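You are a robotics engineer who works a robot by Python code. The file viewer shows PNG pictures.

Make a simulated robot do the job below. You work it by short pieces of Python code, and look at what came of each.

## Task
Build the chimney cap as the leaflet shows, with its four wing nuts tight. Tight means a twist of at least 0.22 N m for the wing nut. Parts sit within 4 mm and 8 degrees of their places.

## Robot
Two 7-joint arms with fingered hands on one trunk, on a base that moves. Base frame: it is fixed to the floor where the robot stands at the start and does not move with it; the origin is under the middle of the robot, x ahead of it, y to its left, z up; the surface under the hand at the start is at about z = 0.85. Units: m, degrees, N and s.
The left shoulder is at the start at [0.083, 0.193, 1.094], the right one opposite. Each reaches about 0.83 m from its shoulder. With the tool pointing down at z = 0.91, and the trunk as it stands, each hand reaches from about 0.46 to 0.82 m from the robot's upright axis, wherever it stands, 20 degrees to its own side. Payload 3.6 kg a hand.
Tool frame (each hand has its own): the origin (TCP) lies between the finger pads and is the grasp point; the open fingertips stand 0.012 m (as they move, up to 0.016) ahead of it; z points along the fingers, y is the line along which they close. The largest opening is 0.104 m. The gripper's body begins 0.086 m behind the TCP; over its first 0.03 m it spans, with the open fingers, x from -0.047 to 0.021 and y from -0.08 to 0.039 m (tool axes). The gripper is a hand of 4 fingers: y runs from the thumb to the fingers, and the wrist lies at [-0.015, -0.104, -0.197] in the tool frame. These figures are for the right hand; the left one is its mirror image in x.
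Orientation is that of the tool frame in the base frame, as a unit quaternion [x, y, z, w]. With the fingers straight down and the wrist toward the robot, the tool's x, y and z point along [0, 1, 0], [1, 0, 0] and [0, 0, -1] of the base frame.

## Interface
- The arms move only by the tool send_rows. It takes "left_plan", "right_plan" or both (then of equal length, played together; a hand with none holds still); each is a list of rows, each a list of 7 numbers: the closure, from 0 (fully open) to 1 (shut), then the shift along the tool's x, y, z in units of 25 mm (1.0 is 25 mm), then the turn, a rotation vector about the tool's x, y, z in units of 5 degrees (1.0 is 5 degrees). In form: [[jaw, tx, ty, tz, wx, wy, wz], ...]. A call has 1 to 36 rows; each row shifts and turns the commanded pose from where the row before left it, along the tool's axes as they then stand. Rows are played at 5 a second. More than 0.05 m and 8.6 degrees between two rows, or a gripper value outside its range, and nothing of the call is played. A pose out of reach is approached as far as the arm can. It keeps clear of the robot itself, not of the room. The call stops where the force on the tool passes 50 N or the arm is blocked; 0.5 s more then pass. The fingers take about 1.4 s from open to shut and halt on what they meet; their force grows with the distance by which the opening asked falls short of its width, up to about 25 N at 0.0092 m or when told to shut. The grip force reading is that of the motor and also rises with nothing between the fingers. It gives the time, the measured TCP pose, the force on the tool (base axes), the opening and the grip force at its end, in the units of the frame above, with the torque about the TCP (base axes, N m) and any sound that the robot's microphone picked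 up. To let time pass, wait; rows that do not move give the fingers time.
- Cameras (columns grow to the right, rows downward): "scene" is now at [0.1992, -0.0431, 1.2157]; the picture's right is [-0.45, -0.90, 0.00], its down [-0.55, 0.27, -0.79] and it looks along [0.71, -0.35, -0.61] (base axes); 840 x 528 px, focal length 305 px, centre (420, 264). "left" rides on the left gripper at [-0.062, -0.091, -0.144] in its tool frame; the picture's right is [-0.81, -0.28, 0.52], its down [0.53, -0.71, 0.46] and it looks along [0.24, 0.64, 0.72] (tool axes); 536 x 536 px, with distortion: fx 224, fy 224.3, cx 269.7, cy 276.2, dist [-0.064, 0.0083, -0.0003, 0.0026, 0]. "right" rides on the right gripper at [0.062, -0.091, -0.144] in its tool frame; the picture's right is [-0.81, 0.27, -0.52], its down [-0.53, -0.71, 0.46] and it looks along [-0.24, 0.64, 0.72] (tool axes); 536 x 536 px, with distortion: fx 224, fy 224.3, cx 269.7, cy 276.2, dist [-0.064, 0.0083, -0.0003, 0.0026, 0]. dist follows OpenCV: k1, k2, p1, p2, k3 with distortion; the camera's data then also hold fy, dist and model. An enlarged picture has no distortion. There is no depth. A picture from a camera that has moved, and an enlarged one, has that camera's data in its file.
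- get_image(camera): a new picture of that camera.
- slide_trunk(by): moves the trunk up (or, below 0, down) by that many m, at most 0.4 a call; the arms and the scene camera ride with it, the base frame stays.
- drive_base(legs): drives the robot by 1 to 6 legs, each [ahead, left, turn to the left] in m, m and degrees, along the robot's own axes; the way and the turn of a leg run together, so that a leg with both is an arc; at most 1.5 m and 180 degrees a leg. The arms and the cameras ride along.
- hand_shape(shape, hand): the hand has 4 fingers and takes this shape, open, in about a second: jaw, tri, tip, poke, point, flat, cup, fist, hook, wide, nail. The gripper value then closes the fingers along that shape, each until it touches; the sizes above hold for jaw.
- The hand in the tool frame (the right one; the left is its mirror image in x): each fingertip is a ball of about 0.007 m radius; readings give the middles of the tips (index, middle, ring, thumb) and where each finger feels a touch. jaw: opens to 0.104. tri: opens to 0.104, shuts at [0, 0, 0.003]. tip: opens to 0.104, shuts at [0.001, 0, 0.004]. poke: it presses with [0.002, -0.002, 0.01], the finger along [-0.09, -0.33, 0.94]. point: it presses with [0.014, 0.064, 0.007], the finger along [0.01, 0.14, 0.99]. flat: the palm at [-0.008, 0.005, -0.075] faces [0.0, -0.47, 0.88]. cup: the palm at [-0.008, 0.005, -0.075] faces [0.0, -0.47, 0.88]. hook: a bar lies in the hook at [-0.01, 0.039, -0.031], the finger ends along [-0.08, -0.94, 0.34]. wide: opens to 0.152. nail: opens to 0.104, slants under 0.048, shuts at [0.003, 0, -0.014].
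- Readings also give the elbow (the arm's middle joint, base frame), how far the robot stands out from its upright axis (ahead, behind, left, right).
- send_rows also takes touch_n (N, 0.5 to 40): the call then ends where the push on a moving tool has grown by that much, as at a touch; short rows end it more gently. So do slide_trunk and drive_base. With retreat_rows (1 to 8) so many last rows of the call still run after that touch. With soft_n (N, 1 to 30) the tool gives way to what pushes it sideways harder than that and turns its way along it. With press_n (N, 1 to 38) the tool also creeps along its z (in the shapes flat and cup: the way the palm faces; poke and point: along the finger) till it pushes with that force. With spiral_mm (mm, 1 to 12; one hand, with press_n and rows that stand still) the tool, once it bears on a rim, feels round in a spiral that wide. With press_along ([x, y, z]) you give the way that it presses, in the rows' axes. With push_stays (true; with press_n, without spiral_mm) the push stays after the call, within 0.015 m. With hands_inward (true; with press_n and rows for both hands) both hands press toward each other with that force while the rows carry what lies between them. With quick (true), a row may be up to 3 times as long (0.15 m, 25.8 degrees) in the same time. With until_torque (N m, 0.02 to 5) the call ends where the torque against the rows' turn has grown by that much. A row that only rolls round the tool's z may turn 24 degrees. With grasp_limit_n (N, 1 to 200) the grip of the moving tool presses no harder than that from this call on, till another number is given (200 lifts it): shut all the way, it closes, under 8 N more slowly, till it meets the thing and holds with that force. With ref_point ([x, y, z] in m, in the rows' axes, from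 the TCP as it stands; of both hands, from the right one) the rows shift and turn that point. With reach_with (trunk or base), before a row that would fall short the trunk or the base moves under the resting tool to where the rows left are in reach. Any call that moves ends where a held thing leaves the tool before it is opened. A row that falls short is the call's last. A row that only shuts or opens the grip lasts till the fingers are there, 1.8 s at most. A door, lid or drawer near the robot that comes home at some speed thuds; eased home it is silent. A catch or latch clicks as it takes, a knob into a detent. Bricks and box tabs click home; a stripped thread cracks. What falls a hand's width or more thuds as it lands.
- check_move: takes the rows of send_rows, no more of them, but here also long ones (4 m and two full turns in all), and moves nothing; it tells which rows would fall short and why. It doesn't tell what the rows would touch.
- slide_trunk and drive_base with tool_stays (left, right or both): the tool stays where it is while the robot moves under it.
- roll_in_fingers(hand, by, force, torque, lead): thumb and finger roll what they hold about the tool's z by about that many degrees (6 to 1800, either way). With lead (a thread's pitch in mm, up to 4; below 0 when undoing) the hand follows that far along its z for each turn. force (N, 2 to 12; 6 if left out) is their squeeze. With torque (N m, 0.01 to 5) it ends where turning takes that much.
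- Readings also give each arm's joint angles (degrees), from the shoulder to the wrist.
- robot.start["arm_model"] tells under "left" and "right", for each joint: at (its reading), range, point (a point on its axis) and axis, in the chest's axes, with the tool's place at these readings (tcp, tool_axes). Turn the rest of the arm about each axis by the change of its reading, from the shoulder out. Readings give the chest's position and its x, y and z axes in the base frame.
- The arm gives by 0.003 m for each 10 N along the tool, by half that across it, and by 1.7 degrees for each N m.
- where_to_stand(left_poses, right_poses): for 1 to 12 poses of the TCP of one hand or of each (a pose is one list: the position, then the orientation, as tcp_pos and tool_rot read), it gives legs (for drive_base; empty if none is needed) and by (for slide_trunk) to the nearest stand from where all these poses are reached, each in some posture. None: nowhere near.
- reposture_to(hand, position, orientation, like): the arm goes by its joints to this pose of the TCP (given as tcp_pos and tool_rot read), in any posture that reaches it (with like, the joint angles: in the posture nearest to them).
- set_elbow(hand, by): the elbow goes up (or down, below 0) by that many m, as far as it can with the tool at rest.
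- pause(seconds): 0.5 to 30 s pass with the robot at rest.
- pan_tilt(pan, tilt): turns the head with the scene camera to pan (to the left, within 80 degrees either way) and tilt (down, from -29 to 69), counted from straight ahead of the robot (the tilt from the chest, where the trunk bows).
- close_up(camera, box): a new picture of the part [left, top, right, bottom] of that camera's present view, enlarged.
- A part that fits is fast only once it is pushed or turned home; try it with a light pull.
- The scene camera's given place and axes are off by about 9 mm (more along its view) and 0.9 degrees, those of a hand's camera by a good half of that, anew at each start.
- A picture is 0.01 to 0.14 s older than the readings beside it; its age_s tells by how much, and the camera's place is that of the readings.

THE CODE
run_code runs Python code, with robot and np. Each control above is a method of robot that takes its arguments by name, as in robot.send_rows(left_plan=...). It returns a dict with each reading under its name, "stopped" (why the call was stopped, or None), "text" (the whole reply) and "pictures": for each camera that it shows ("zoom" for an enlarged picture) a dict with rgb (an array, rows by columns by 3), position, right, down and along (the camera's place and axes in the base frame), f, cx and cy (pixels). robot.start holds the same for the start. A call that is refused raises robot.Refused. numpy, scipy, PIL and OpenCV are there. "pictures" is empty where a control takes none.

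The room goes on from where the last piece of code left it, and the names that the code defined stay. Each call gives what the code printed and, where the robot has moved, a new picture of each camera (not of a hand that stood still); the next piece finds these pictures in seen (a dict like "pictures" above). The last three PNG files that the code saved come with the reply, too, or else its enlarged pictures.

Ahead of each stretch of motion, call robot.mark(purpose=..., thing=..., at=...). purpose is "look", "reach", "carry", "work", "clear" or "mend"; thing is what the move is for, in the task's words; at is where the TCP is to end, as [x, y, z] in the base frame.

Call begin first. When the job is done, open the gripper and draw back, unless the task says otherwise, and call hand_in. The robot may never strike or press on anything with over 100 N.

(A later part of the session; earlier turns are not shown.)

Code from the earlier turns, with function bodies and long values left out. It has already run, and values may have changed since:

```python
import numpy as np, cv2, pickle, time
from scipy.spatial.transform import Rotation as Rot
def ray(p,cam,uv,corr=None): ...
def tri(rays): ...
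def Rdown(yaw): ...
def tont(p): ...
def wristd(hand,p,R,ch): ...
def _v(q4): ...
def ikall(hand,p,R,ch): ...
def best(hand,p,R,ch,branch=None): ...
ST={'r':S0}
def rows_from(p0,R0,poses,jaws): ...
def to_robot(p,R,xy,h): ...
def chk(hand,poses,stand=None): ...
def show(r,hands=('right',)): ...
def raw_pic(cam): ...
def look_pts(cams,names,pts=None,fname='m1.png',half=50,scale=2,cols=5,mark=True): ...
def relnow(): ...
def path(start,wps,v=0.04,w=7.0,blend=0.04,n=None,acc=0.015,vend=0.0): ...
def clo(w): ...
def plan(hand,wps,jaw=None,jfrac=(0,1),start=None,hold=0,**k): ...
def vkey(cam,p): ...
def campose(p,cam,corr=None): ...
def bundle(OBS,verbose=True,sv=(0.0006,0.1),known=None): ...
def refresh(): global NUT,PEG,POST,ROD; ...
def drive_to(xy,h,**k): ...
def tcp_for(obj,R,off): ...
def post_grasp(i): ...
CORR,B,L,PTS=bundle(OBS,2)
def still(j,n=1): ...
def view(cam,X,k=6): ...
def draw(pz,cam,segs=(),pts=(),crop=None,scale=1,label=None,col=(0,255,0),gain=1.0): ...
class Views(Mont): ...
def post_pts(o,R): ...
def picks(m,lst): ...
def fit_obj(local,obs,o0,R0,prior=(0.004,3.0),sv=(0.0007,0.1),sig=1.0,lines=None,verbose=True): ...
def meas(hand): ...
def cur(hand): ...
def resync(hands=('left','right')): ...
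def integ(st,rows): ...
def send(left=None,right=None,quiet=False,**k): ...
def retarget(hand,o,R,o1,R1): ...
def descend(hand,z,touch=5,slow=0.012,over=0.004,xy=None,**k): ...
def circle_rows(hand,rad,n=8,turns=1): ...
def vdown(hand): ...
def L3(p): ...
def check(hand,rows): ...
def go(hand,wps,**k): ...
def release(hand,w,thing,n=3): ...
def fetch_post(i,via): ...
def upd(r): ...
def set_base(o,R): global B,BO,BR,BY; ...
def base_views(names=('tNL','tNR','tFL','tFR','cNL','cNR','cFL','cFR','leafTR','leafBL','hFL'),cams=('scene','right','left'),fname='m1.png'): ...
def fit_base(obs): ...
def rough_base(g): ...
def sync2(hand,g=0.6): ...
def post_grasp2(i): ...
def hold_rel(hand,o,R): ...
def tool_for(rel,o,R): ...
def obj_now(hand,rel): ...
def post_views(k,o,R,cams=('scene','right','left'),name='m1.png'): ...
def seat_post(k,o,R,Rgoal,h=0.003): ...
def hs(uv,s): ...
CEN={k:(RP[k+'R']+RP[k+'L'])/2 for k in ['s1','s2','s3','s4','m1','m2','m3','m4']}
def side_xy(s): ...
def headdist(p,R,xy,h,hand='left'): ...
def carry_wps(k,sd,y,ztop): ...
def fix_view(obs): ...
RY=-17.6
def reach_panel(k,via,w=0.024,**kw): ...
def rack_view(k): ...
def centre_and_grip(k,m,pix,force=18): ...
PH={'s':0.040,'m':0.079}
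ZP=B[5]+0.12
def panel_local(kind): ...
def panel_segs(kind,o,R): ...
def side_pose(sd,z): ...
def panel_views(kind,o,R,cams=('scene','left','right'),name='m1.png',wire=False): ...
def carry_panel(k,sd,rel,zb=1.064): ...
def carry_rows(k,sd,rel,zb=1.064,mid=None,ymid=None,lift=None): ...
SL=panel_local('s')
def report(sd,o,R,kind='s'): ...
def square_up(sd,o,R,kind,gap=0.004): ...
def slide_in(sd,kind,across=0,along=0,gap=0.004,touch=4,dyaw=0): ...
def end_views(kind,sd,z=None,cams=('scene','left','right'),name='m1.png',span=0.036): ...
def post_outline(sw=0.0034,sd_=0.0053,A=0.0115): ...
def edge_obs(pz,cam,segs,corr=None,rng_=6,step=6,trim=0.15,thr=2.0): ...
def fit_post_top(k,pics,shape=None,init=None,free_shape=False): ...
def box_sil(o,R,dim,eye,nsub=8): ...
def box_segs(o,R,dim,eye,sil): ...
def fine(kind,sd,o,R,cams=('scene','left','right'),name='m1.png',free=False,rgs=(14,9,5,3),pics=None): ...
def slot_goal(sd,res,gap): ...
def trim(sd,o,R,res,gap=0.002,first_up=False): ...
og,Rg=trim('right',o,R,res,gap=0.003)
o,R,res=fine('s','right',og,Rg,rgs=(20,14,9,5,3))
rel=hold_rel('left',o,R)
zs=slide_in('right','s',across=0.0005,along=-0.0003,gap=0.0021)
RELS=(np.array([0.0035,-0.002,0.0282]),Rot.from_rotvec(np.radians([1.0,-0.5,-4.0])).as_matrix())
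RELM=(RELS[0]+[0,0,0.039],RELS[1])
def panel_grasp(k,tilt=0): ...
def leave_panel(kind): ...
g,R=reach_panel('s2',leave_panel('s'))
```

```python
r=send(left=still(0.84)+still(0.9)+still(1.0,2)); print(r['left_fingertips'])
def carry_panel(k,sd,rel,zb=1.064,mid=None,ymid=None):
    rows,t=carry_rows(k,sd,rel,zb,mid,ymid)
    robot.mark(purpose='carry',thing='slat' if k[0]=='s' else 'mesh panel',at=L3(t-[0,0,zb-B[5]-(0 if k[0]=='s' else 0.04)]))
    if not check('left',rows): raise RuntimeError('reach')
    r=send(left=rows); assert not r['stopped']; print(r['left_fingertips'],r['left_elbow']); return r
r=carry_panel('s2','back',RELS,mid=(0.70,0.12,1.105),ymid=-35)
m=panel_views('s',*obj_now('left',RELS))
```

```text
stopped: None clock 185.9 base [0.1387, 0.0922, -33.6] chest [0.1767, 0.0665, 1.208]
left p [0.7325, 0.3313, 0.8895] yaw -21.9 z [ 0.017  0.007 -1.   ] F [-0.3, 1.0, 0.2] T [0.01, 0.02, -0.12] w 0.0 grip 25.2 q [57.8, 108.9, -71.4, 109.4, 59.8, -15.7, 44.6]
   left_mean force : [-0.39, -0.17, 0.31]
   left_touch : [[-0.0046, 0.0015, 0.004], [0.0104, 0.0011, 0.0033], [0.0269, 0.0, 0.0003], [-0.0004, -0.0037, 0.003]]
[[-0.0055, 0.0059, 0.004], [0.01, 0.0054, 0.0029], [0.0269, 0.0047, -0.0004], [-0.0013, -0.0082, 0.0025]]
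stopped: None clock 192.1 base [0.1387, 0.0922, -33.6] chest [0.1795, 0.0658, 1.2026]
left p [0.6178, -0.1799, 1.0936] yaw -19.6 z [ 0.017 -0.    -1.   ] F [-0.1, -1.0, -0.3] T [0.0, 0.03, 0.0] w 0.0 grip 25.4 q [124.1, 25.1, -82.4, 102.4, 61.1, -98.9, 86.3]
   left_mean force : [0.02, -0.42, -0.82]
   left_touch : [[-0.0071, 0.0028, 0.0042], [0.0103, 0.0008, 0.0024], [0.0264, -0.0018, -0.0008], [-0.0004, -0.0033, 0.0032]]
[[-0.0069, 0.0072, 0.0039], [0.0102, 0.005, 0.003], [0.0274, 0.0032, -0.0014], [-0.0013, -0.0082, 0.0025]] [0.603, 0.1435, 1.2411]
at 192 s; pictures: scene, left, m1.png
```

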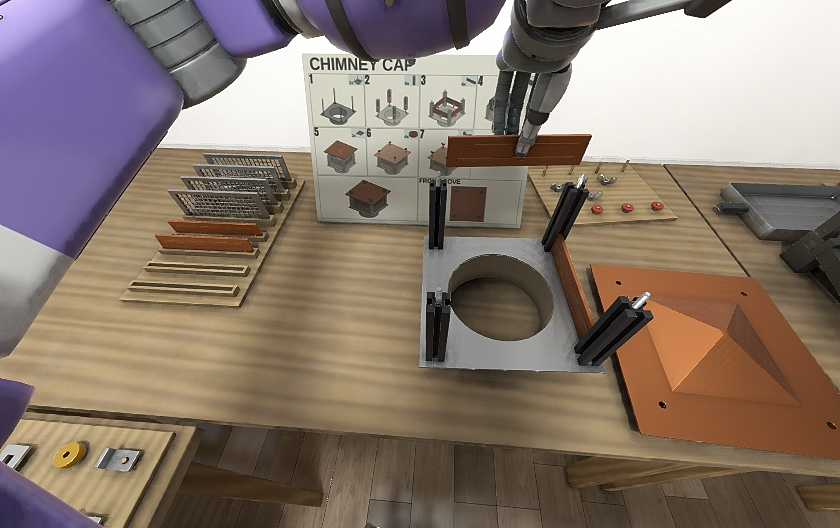

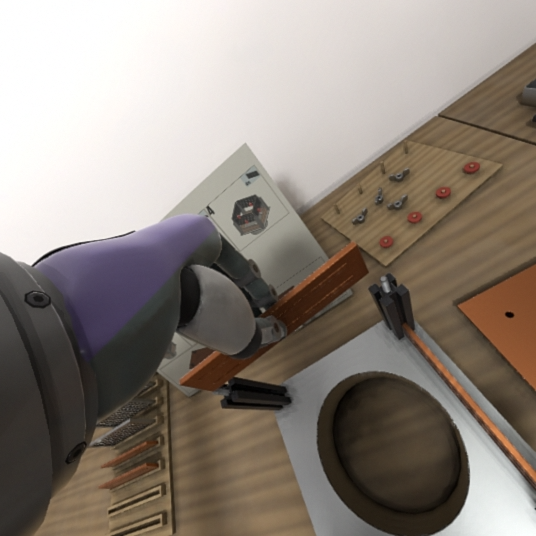

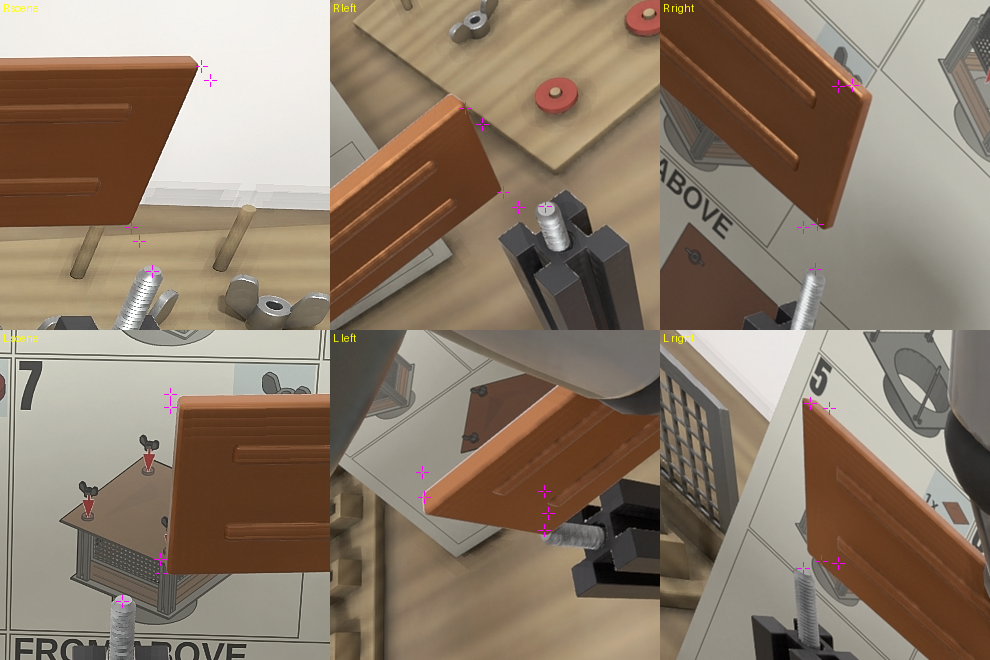

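```python
obs=picks(m,[('tR',(195,61)),('bRn',(131,225)),('tR',(458,100)),('bRn',(501,191)),('tR',(866,95)),('bR',(826,227)),('tL',(179,402)),('bLn',(168,574)),('tL',(425,503)),('tLn',(804,398)),('bLn',(807,551)),('tFR',(151,271)),('tFR',(546,208)),('tFR',(814,274)),('tFL',(123,601)),('tFL',(806,570))])
o,R=fit_obj(SL,obs,*obj_now('left',RELS),prior=(0.005,6),verbose=False); o,R,res=fine('s','back',o,R,name='m2.png')
rel=hold_rel('left',o,R); print(rel[0],np.degrees(Rot.from_matrix(rel[1]).as_rotvec()))
def square_up(kind,sd,o,R,res,gap=0.0035):
    Ta=retarget('left',o,R,*slot_goal(sd,res,max(o[2]-ZP-0.006,gap+0.002))); og,Rg=slot_goal(sd,res,gap); Tb=retarget('left',o,R,og,Rg)
    r=go('left',[Ta,Tb],v=0.008,w=2.0,acc=0.004,blend=0.004,hold=2); print(r['left_fingertips'])
    return fine(kind,sd,og,Rg,rgs=(20,14,9,5,3))
```

```text
ends vs slots (along, across, depth mm): R [ -1.   10.4 -28.2] L [ -1.8  -4.9 -31.8] roll -2.0 posts [array([-0.3, -0.4,  2.4]), array([ 0.5, -0.4,  1.2])] dim 
[ 0.0029 -0.0018  0.0273] [ 2.9246  0.7654 -8.5825]
at 192 s; pictures: m2.png
```

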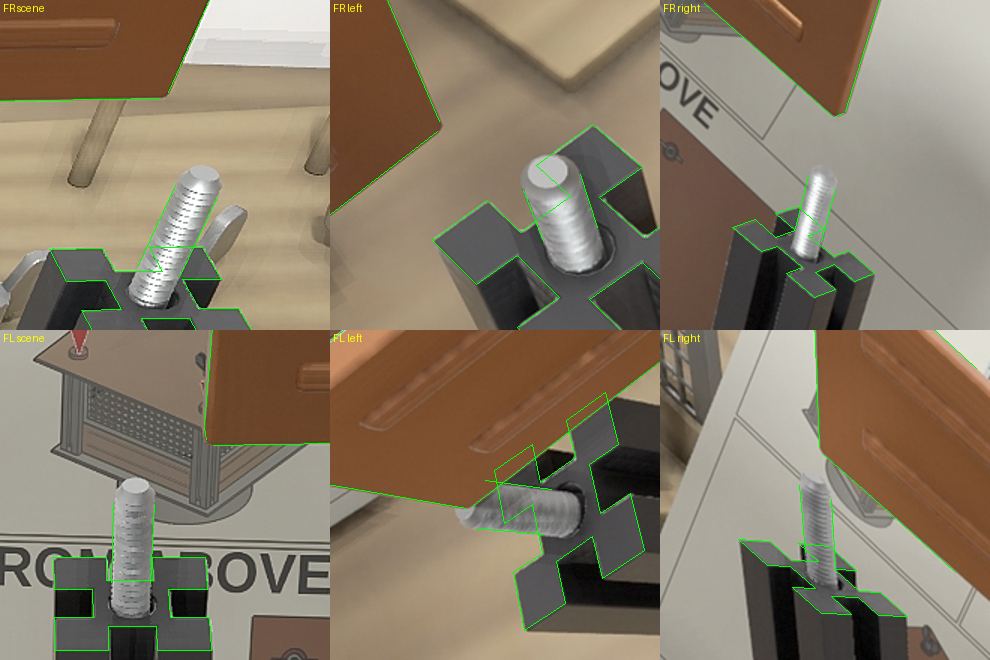

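```python
o,R,res=square_up('s','back',o,R,res)
```

```text
stopped: None clock 194.1 base [0.1387, 0.0922, -33.6] chest [0.1795, 0.0659, 1.2027]
left p [0.6126, -0.1759, 1.0635] yaw -24.3 z [ 0.044 -0.024 -0.999] F [-0.7, -0.4, -1.7] T [0.0, -0.04, -0.02] w 0.0 grip 24.6 q [121.5, 28.3, -84.9, 108.2, 57.2, -94.1, 86.3]
   left_mean force : [0.27, 0.02, -1.43]
   left_touch : [[-0.0056, 0.0027, 0.0047], [0.0107, 0.0013, 0.0023], [0.0274, -0.0013, -0.0012], [0.0005, -0.003, 0.0028]]
[[-0.0053, 0.0065, 0.0038], [0.0113, 0.0041, 0.0026], [0.0268, 0.0035, 0.0009], [0.0002, -0.0069, 0.0027]]
ends vs slots (along, across, depth mm): R [ 2.1 -1.9 -0.7] L [ 1.9 -2.3 -1.4] roll -0.6 posts [array([-0.4, -0.4,  2.2]), array([ 0.3, -0.4,  0.9])] dim
at 194 s; pictures: scene, left, m1.png
```

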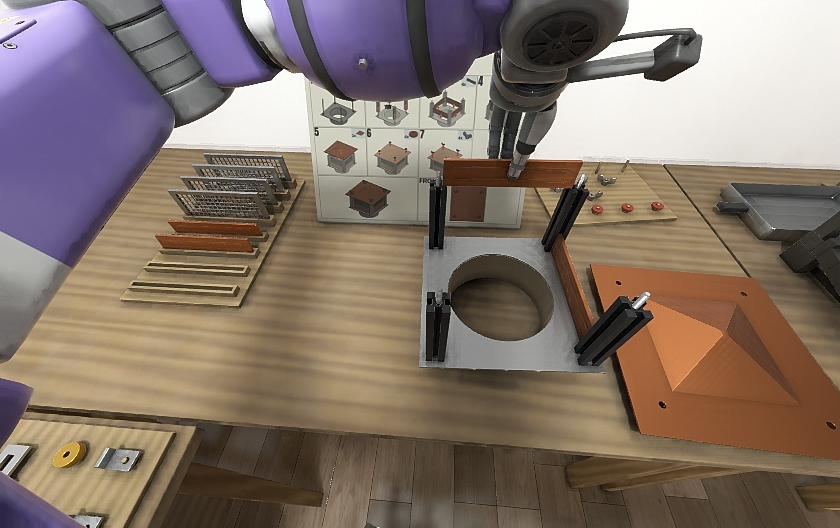

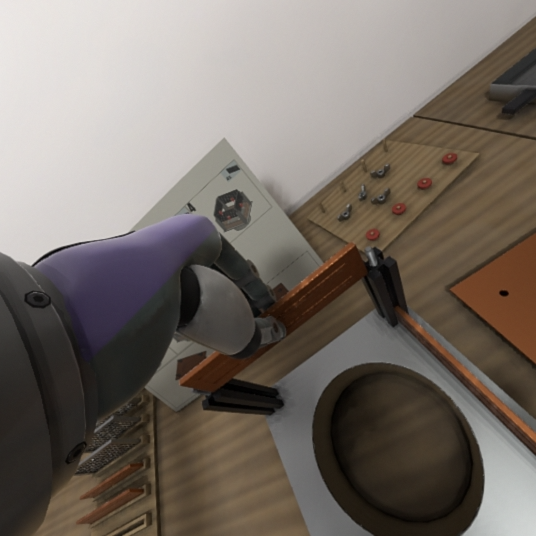

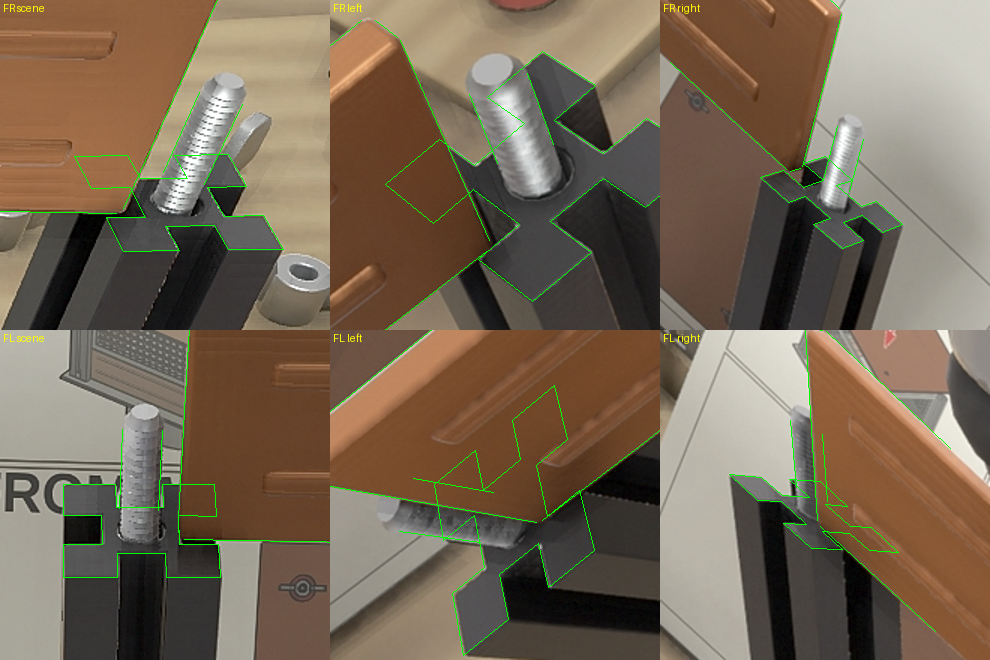

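```python
def settle_and_slide(kind,sd,o,R,res):
    for it in range(3):
        acr=np.array([res['R'][1],res['L'][1]]); alo=(res['R'][0]+res['L'][0])/2
        if np.abs(acr).max()<0.00095 and abs(alo)<0.0012: break
        og,Rg=trim(sd,o,R,res,gap=0.002); o,R,res=fine(kind,sd,og,Rg,name='m2.png')
    else: print('not settled'); return o,R,res,None
    zs=slide_in(sd,kind,across=-acr.mean()*0.8,along=-alo*0.8,gap=-(res['R'][2]+res['L'][2])/2,dyaw=0)
    return o,R,res,zs
o,R,res,zs=settle_and_slide('s','back',o,R,res)
```

```text
stopped: None clock 195.0 base [0.1387, 0.0922, -33.6] chest [0.1795, 0.0659, 1.2027]
left p [0.6158, -0.1773, 1.0653] yaw -24.9 z [ 0.05  -0.034 -0.998] F [0.2, -0.1, -0.9] T [0.0, 0.01, 0.02] w 0.0 grip 24.5 q [121.4, 28.6, -84.8, 108.4, 56.5, -93.4, 86.0]
   left_mean force : [0.27, -0.07, -1.15]
   left_touch : [[-0.0045, 0.0035, 0.0042], [0.0105, 0.0005, 0.0023], [0.0265, -0.0008, -0.0006], [0.0001, -0.003, 0.0032]]
ends vs slots (along, across, depth mm): R [ 0.9 -0.5 -2.3] L [ 0.7  0.8 -1.4] roll -0.1 posts [array([-0.4, -0.3,  2.1]), array([ 0.4, -0.5,  1.1])] dim 
stopped: stopped in row 34 (left hand): the force on the tool changed by as much as was asked; the commanded pose now lies on the row's line, as far along as the tool got clock 202.4 base [0.1387, 0.0922, -33.6] chest [0.1795, 0.066, 1.2028]
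left p [0.6139, -0.1797, 0.9435] yaw -24.8 z [ 0.049 -0.035 -0.998] F [0.1, 0.3, 0.7] T [0.0, 0.0, 0.08] w 0.0 grip 24.6 q [109.8, 28.2, -93.6, 108.2, 42.3, -85.7, 92.7]
   left_touch : [[-0.0065, 0.0033, 0.0041], [0.0097, 0.0003, 0.0032], [0.0262, -0.0018, -0.0001], [0.0011, -0.0044, 0.0022]]
   stopped in row 34 (left hand) : the force on the tool changed by as much as was asked; the commanded pose now lies on the row's line, as far along as the tool got
above seat -0.0007 elbow [0.606, 0.1611, 1.1607]
at 202 s; pictures: scene, left, m2.png
```

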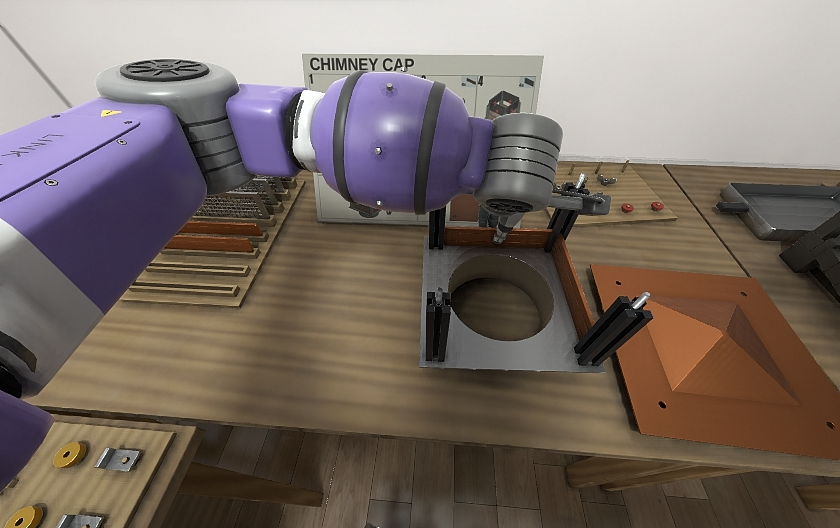

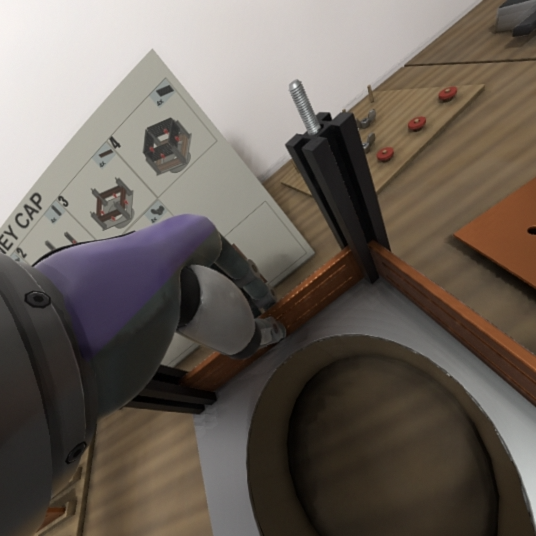

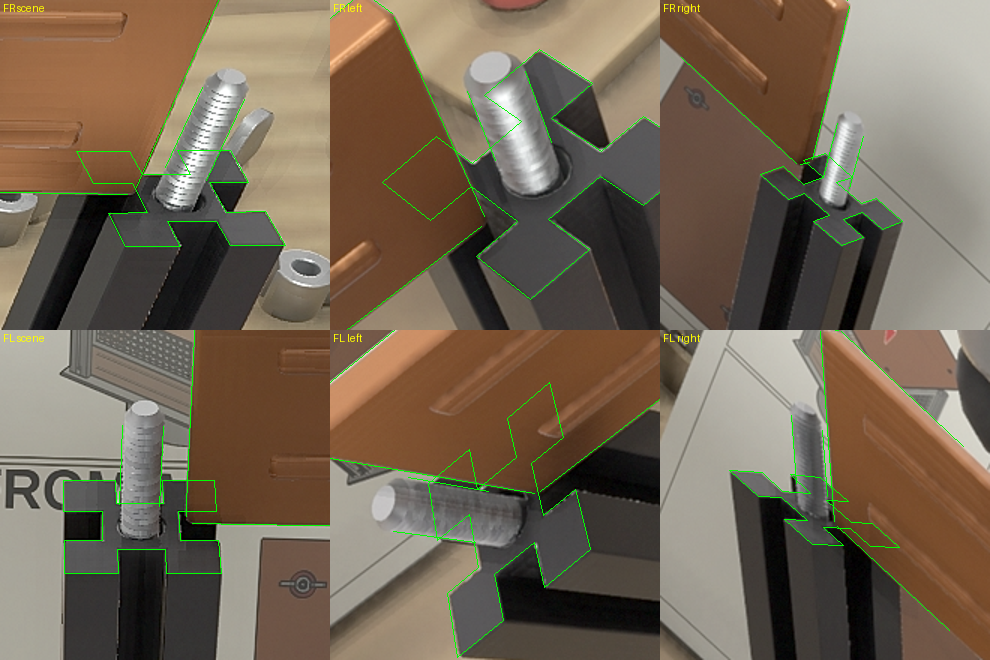

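```python
RELS=(np.array([0.003,-0.002,0.0285]),Rot.from_rotvec(np.radians([2.0,0,-7.0])).as_matrix()); RELM=(RELS[0]+[0,0,0.039],RELS[1])
def panel_grasp(k,tilt=0,depth=0.0125):
    R=Rdown(RY-2)@Rot.from_euler('x',-tilt,degrees=True).as_matrix()
    return CEN[k]-[0,0,depth]-R@np.array([0.003,0.0003,0.003]),R
g,R=reach_panel('s3',leave_panel('s'),w=0.019); print(ST['r']['left_elbow'])
m=rack_view('s3'); p,Rt=meas('left')
pz=view('scene',p+Rt@np.array([0,0.02,-0.04]),5)
S=[(p+Rt@np.array([-0.006,y,0.01]),p+Rt@np.array([-0.006,y,-0.09])) for y in (0,0.02,0.04,0.06)]+[(p+Rt@np.array([-0.006,0,z]),p+Rt@np.array([-0.006,0.06,z])) for z in (0.01,-0.01,-0.03,-0.05,-0.07,-0.09)]
draw(pz,'scene',S)[0].save('z2.png')
pz=view('left',p+Rt@np.array([0,0.03,-0.03]),3); draw(pz,'left',S)[0].save('z3.png')
```

```text
touch after opening None
stopped: None clock 210.2 base [0.1387, 0.0922, -33.6] chest [0.1795, 0.0659, 1.2029]
left p [0.7722, 0.3199, 0.8919] yaw -19.6 z [-0.004  0.002 -1.   ] F [-0.4, 0.1, -0.1] T [0.01, -0.01, -0.03] w 0.0184 grip 0.0 q [105.1, 102.2, -100.5, 102.8, 71.6, -34.0, 25.2]
aim [0.7725 0.3189 0.8918] [[-0.0062, 0.0173, 0.004], [0.0108, 0.0174, 0.0037], [0.0271, 0.0177, 0.001], [-0.0009, -0.0167, 0.0034]]
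[0.4405, 0.4962, 1.1969]
at 210 s; pictures: scene, left, m1.png, z2.png, z3.png
```

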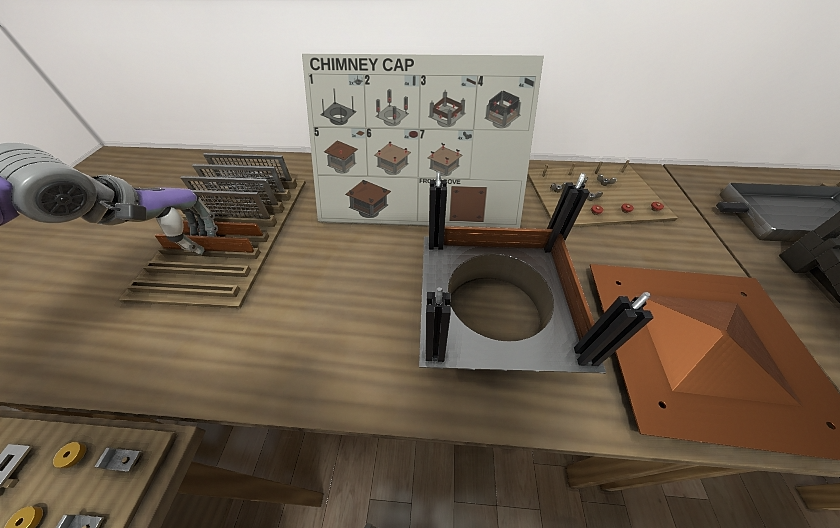

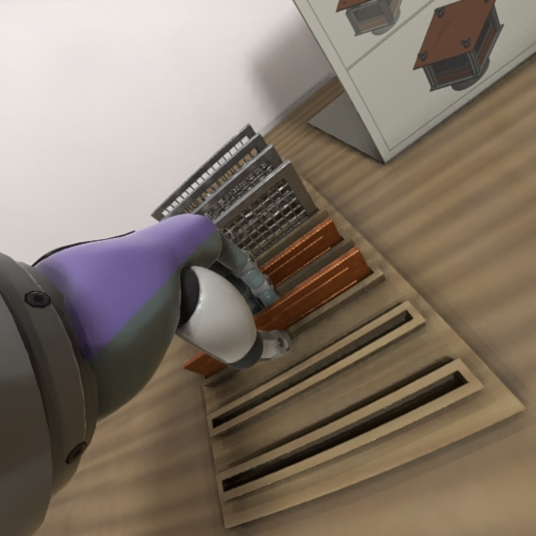

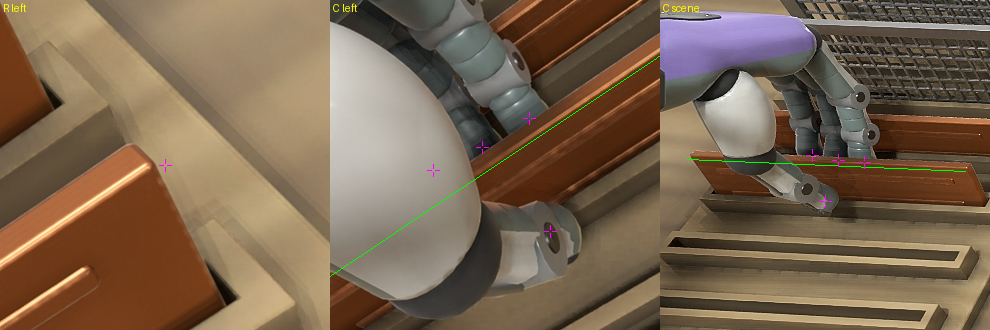

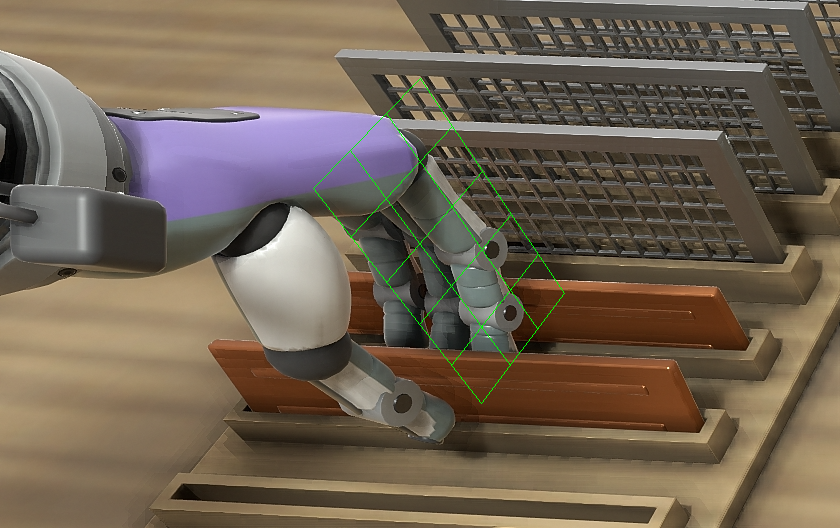

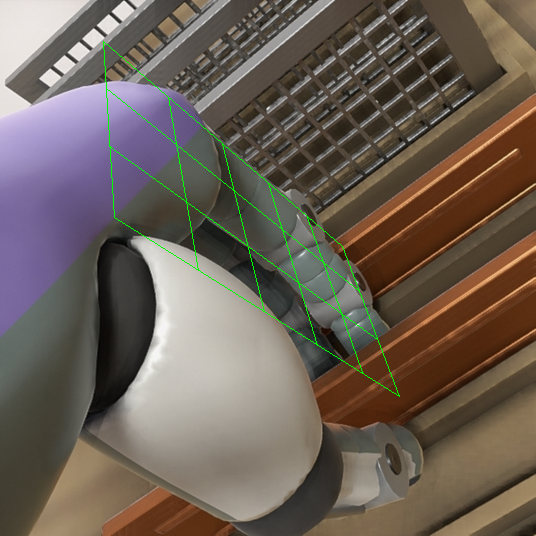

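```python
ps=view('scene',p+Rt@np.array([0,0.02,-0.04]),5)
for a,b in (((510,313),(357,280)),((490,247),(308,214)),((403,404),(393,458))):
    X,e=tri([ray(ps,'scene',a),ray(pz,'left',b)]); print(Rt.T@(X-p),e)
r=send(left=still(0.86)+still(0.91)+still(1.0,2)); print(r['left_fingertips'])
r=carry_panel('s3','front',RELS,mid=(0.62,0.12,1.105),ymid=-35)
def touch_rel(kind):
    rel=RELS if kind=='s' else RELM; t=ST['r']['left_touch']
    if t[0] is None or t[2] is None: return rel
    yw=np.degrees(np.arctan2(t[2][1]-t[0][1],t[2][0]-t[0][0]))
    return rel[0],Rot.from_rotvec(np.radians([2.0,0,0.5*(yw-7)-0.3])).as_matrix()
m=panel_views('s',*obj_now('left',touch_rel('s')))
```

```text
[-0.0143  0.0261 -0.0115] [np.float64(0.3), np.float64(0.3)]
[-0.0172  0.0328 -0.037 ] [np.float64(1.0), np.float64(1.0)]
[-0.0105 -0.0285 -0.0197] [np.float64(0.5), np.float64(0.5)]
stopped: None clock 211.9 base [0.1387, 0.0922, -33.6] chest [0.1795, 0.0659, 1.2029]
left p [0.7723, 0.3199, 0.8918] yaw -20.0 z [-0.001  0.002 -1.   ] F [-0.2, -0.2, 0.0] T [-0.04, -0.02, -0.07] w 0.0086 grip 24.9 q [105.1, 102.3, -100.6, 102.7, 71.7, -33.9, 24.9]
   left_mean force : [0.21, 0.01, 0.21]
   left_touch : [[-0.0049, 0.0063, 0.0025], [0.0102, 0.0056, 0.0021], [0.0275, 0.004, -0.0008], [0.0004, -0.0001, 0.0017]]
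[[-0.0046, 0.0097, 0.0029], [0.0114, 0.0094, 0.0021], [0.0282, 0.009, 0.0], [-0.0015, -0.0054, 0.0008]]
CHECK: left hand would fall short: row 13, 14, 15, 16 (row 13: joint 4 at its end (1 is at the shoulder); short by 0.01 m and 0.0 degrees; another posture of the arm reaches the last pose; with reach_with the robot looks for a place from which the rows are in reach)
Traceback (most recent call last):
  File "code109", line 6, in <module>
    r=carry_panel('s3','front',RELS,mid=(0.62,0.12,1.105),ymid=-35)
  File "code104", line 6, in carry_panel
    if not check('left',rows): raise RuntimeError('reach')
                               ^^^^^^^^^^^^^^^^^^^^^^^^^^^
RuntimeError: reach
at 212 s; pictures: scene, left, 1056_zoom.png
```

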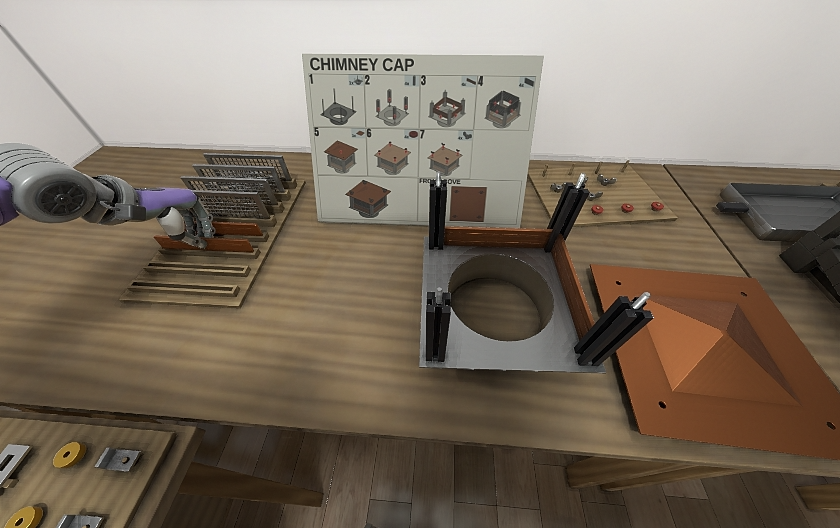

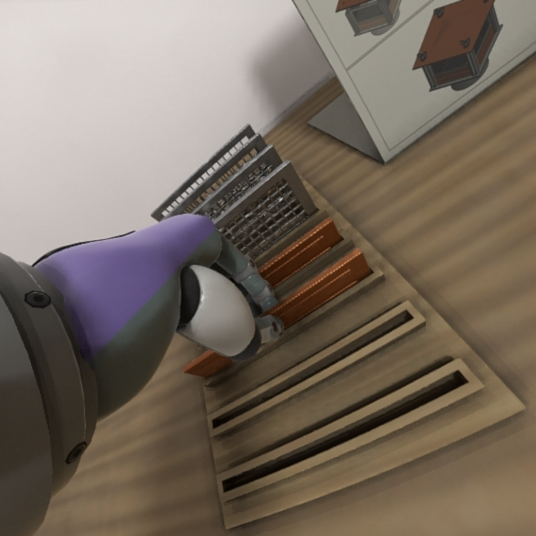

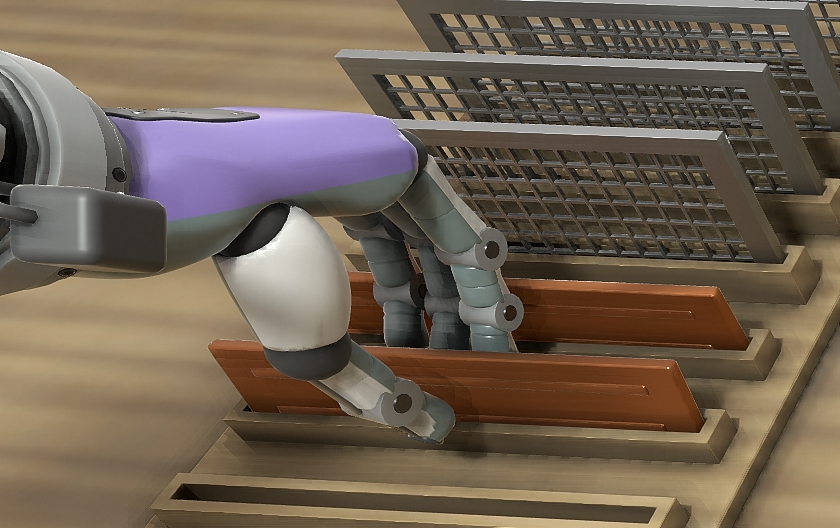

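```python
RELS=(np.array([0.003,0.001,0.030]),RELS[1])
for mid,ym in [((0.64,-0.02,1.11),-30),((0.62,-0.08,1.11),-25),((0.68,0.03,1.11),-20)]:
    rows,t=carry_rows('s3','front',RELS,mid=mid,ymid=ym); ok=check('left',rows+rows_from(*integ(cur('left'),rows),[(t-[0,0,0.15],integ(cur('left'),rows)[1])],[1])); print(mid,len(rows),ok)
    if ok: break
if ok:
    r=carry_panel('s3','front',RELS,mid=mid,ymid=ym)
def touch_rel(kind):
    rel=RELS if kind=='s' else RELM; t=ST['r']['left_touch']
    if t[0] is None or t[2] is None: return rel
    yw=np.degrees(np.arctan2(t[2][1]-t[0][1],t[2][0]-t[0][0]))
    return np.array([rel[0][0],(t[0][1]+t[1][1])/4+t[3][1]/2-0.001,rel[0][2]]),Rot.from_rotvec(np.radians([2.0,0,yw-0.3])).as_matrix()
m=panel_views('s',*obj_now('left',touch_rel('s')))
```

```text
(0.64, -0.02, 1.11) 25 True
stopped: None clock 217.0 base [0.1387, 0.0922, -33.6] chest [0.1795, 0.0659, 1.2026]
left p [0.4299, -0.125, 1.0957] yaw -22.7 z [ 0.034 -0.016 -0.999] F [0.3, -0.8, -0.6] T [-0.02, -0.01, -0.02] w 0.0061 grip 25.1 q [143.3, 15.1, -89.9, 131.4, 83.0, -101.2, 125.0]
   left_mean force : [-0.47, -0.17, -0.69]
   left_touch : [[-0.008, 0.0064, 0.0038], [0.0102, 0.0046, 0.0019], [0.027, 0.0034, -0.0009], [-0.0006, 0.0006, 0.002]]
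[[-0.0072, 0.0097, 0.004], [0.0106, 0.0095, 0.0036], [0.0281, 0.0078, 0.0002], [-0.0015, -0.0054, 0.0008]] [0.5597, 0.1083, 1.3349]
at 217 s; pictures: scene, left, m1.png
```

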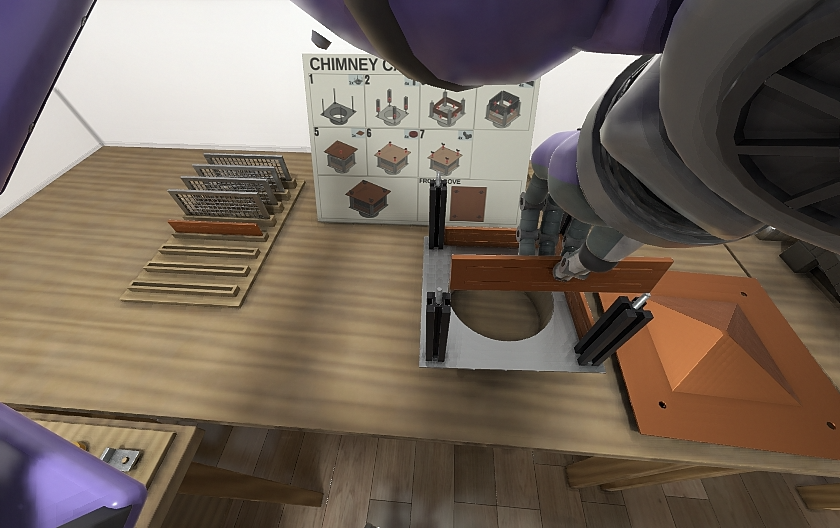

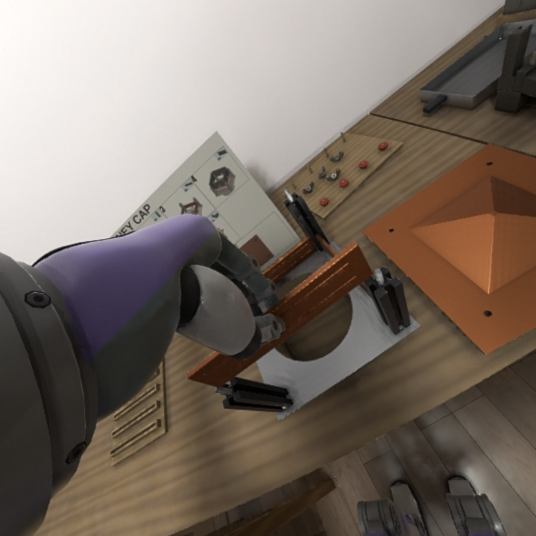

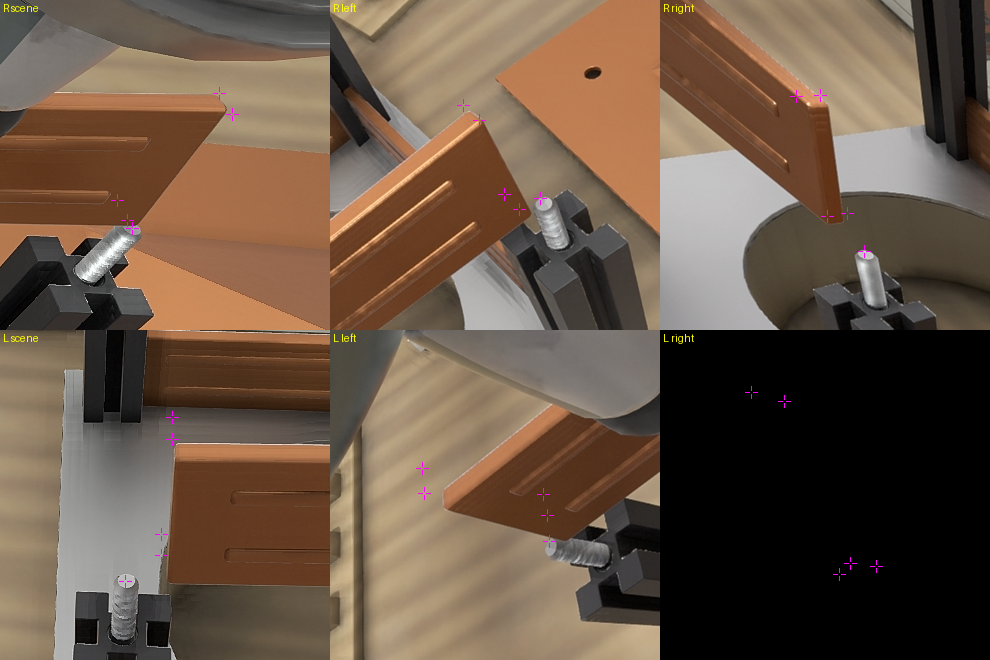

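```python
obs=picks(m,[('tR',(221,103)),('bRn',(134,226)),('tR',(476,117)),('bRn',(531,219)),('tR',(818,106)),('bR',(833,221)),('tL',(174,454)),('bLn',(168,583)),('tL',(444,498)),('bLn',(566,539)),('tNR',(130,232)),('tNR',(544,204)),('tNR',(865,255)),('tNL',(126,581)),('tNL',(551,549))])
o,R=fit_obj(SL,obs,*obj_now('left',touch_rel('s')),prior=(0.005,6),verbose=False); o,R,res=fine('s','front',o,R,name='m2.png')
rel=hold_rel('left',o,R); print(rel[0],np.degrees(Rot.from_matrix(rel[1]).as_rotvec()))
def square_up(kind,sd,o,R,res,gap=0.0045):
    Ta=retarget('left',o,R,*slot_goal(sd,res,max(o[2]-ZP-0.006,gap+0.002))); og,Rg=slot_goal(sd,res,gap); Tb=retarget('left',o,R,og,Rg)
    r=go('left',[Ta,Tb],v=0.008,w=2.0,acc=0.004,blend=0.004,hold=2); print(r['left_fingertips'])
    return fine(kind,sd,og,Rg,rgs=(20,14,9,5,3))
if abs(res['R'][0]-res['L'][0])<0.004: o,R,res=square_up('s','front',o,R,res)
```

```text
ends vs slots (along, across, depth mm): R [ -1.3  -3.  -29.3] L [ -1.8  -1.2 -26.1] roll -5.0 posts [array([-0.4, -0.3, -1.2]), array([-0.4,  0.2, -1.1])] dim 
[ 0.001  -0.0022  0.0317] [ 7.0736 -1.1714 -6.558 ]
stopped: None clock 219.0 base [0.1387, 0.0922, -33.6] chest [0.1796, 0.0658, 1.2022]
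left p [0.4295, -0.1233, 1.072] yaw -22.1 z [ 0.119 -0.016 -0.993] F [0.1, -0.6, -1.0] T [0.01, 0.03, -0.02] w 0.0049 grip 24.8 q [146.7, 10.2, -97.2, 133.4, 80.1, -99.4, 131.7]
   left_mean force : [-0.04, -0.14, -1.13]
   left_touch : [[-0.0083, 0.0052, 0.0035], [0.0113, 0.0037, 0.0017], [0.0273, 0.002, -0.0004], [-0.0011, -0.0018, 0.0021]]
[[-0.0078, 0.0088, 0.0036], [0.0106, 0.0095, 0.0036], [0.0284, 0.0074, 0.0008], [-0.0011, -0.0054, 0.0012]]
ends vs slots (along, across, depth mm): R [ 0.1 -0.8 -3.4] L [-0.4  2.5 -4.3] roll 1.2 posts [array([-0.4, -0.3, -1.2]), array([-0.4,  0.2, -1. ])] dim
at 219 s; pictures: scene, left, m2.png, m1.png
```

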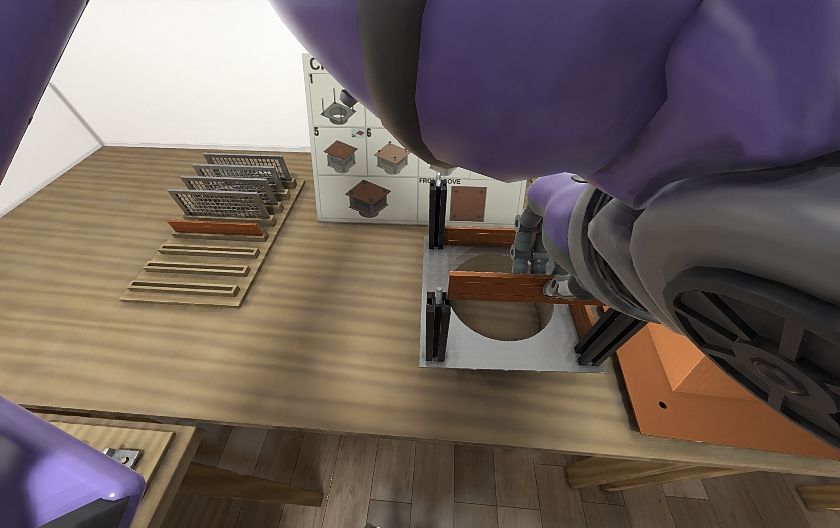

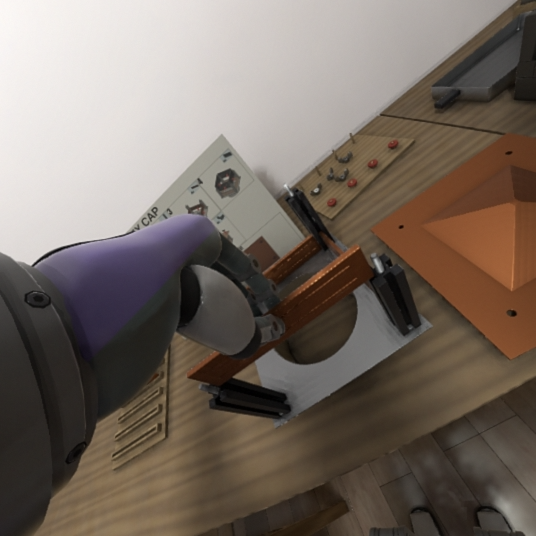

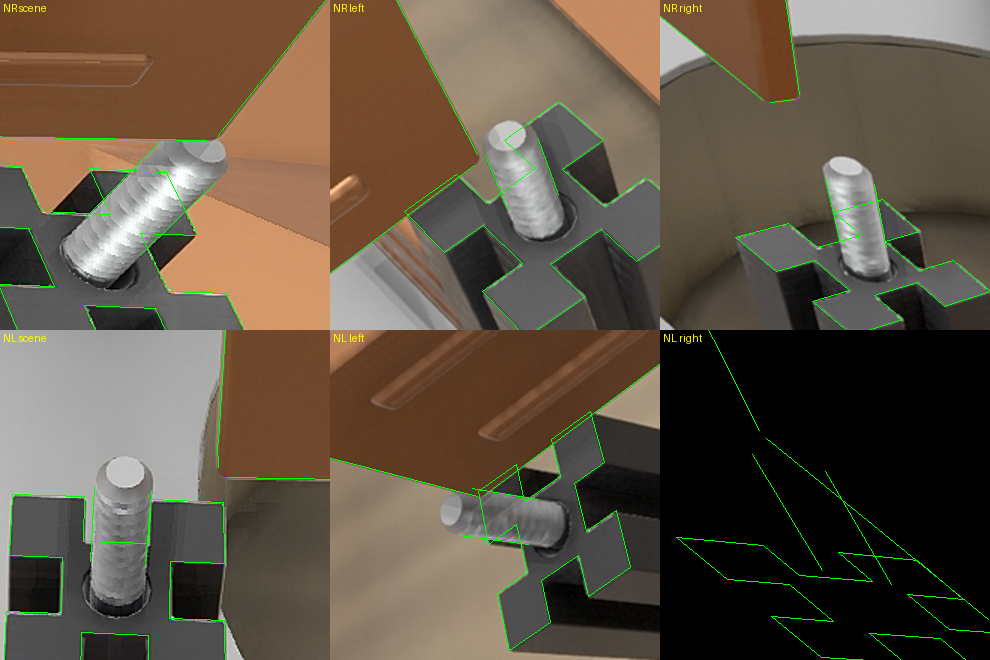

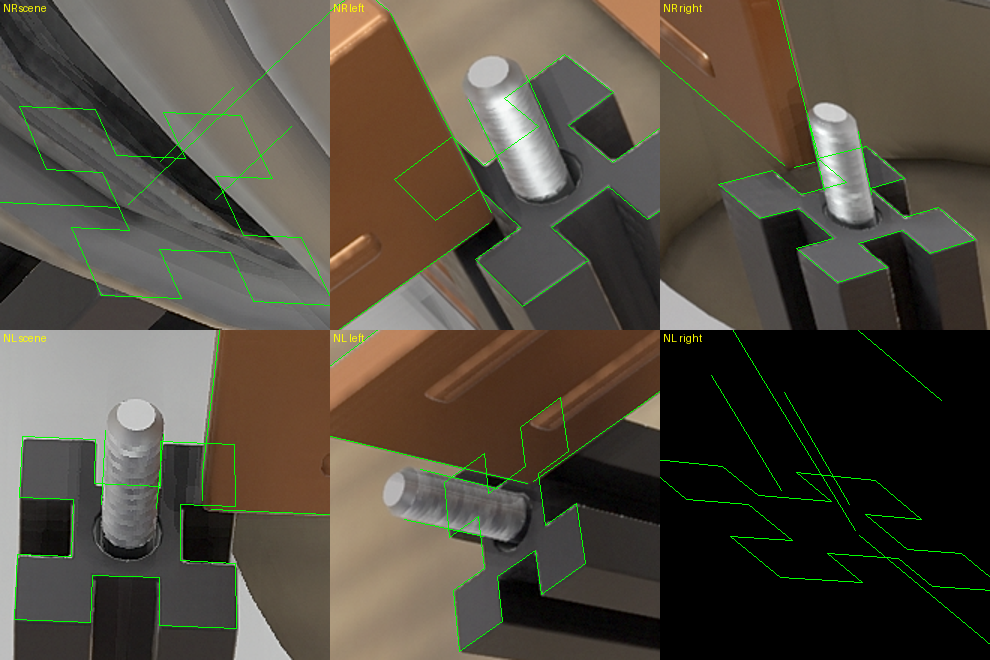

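```python
o,R,res,zs=settle_and_slide('s','front',o,R,res)
```

```text
stopped: None clock 220.1 base [0.1387, 0.0922, -33.6] chest [0.1796, 0.0658, 1.2022]
left p [0.4302, -0.1242, 1.0694] yaw -21.0 z [ 0.104 -0.018 -0.994] F [0.2, -0.5, -1.6] T [0.01, -0.01, -0.01] w 0.0049 grip 24.8 q [146.2, 10.7, -97.2, 133.3, 80.3, -99.2, 132.4]
   left_mean force : [0.12, 0.18, -0.92]
   left_touch : [[-0.0088, 0.0051, 0.0027], [0.0115, 0.004, 0.0015], [0.0272, 0.0022, -0.0001], [-0.001, -0.001, 0.0022]]
ends vs slots (along, across, depth mm): R [ 0.6  0.9 -2.2] L [ 0.   1.2 -1.2] roll 0.5 posts [array([-0.4, -0.4, -1.1]), array([-0.4,  0.1, -1. ])] dim 
stopped: None clock 221.0 base [0.1387, 0.0922, -33.6] chest [0.1796, 0.0659, 1.2022]
left p [0.4282, -0.1248, 1.0698] yaw -20.5 z [ 0.096 -0.006 -0.995] F [-0.6, 0.4, -1.5] T [-0.04, 0.02, 0.03] w 0.0056 grip 25.3 q [146.1, 10.2, -96.9, 132.4, 81.3, -99.4, 132.1]
   left_mean force : [-0.15, 0.07, -1.14]
   left_touch : [[-0.0023, 0.0061, 0.0029], [0.0098, 0.0028, 0.0021], [0.0264, 0.0002, -0.0006], [0.0025, -0.0011, 0.0026]]
ends vs slots (along, across, depth mm): R [-1.2  2.2 -2.6] L [-1.9  0.3  1.1] roll 1.3 posts [array([-0.6, -0.4, -1.1]), array([ 0.3,  0. , -0.9])] dim 
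stopped: None clock 222.2 base [0.1387, 0.0922, -33.6] chest [0.1796, 0.0658, 1.2022]
left p [0.4286, -0.1226, 1.0725] yaw -21.5 z [ 0.08   0.021 -0.997] F [0.2, 0.1, -0.9] T [0.05, 0.01, -0.03] w 0.0049 grip 24.6 q [146.0, 10.8, -96.3, 131.7, 82.6, -99.1, 129.7]
   left_mean force : [-0.04, -0.2, -0.94]
   left_touch : [[-0.0069, 0.0047, 0.0029], [0.0103, 0.003, 0.0018], [0.0269, 0.0017, -0.0006], [0.0012, -0.0003, 0.002]]
ends vs slots (along, across, depth mm): R [ 1.4 -0.8 -4.2] L [ 0.7 -5.3 -7.8] roll 0.0 posts [array([-0.3, -0.5, -1.3]), array([-0.3,  0.2, -1.1])] dim 
not settled
at 222 s; pictures: scene, m2.png
```

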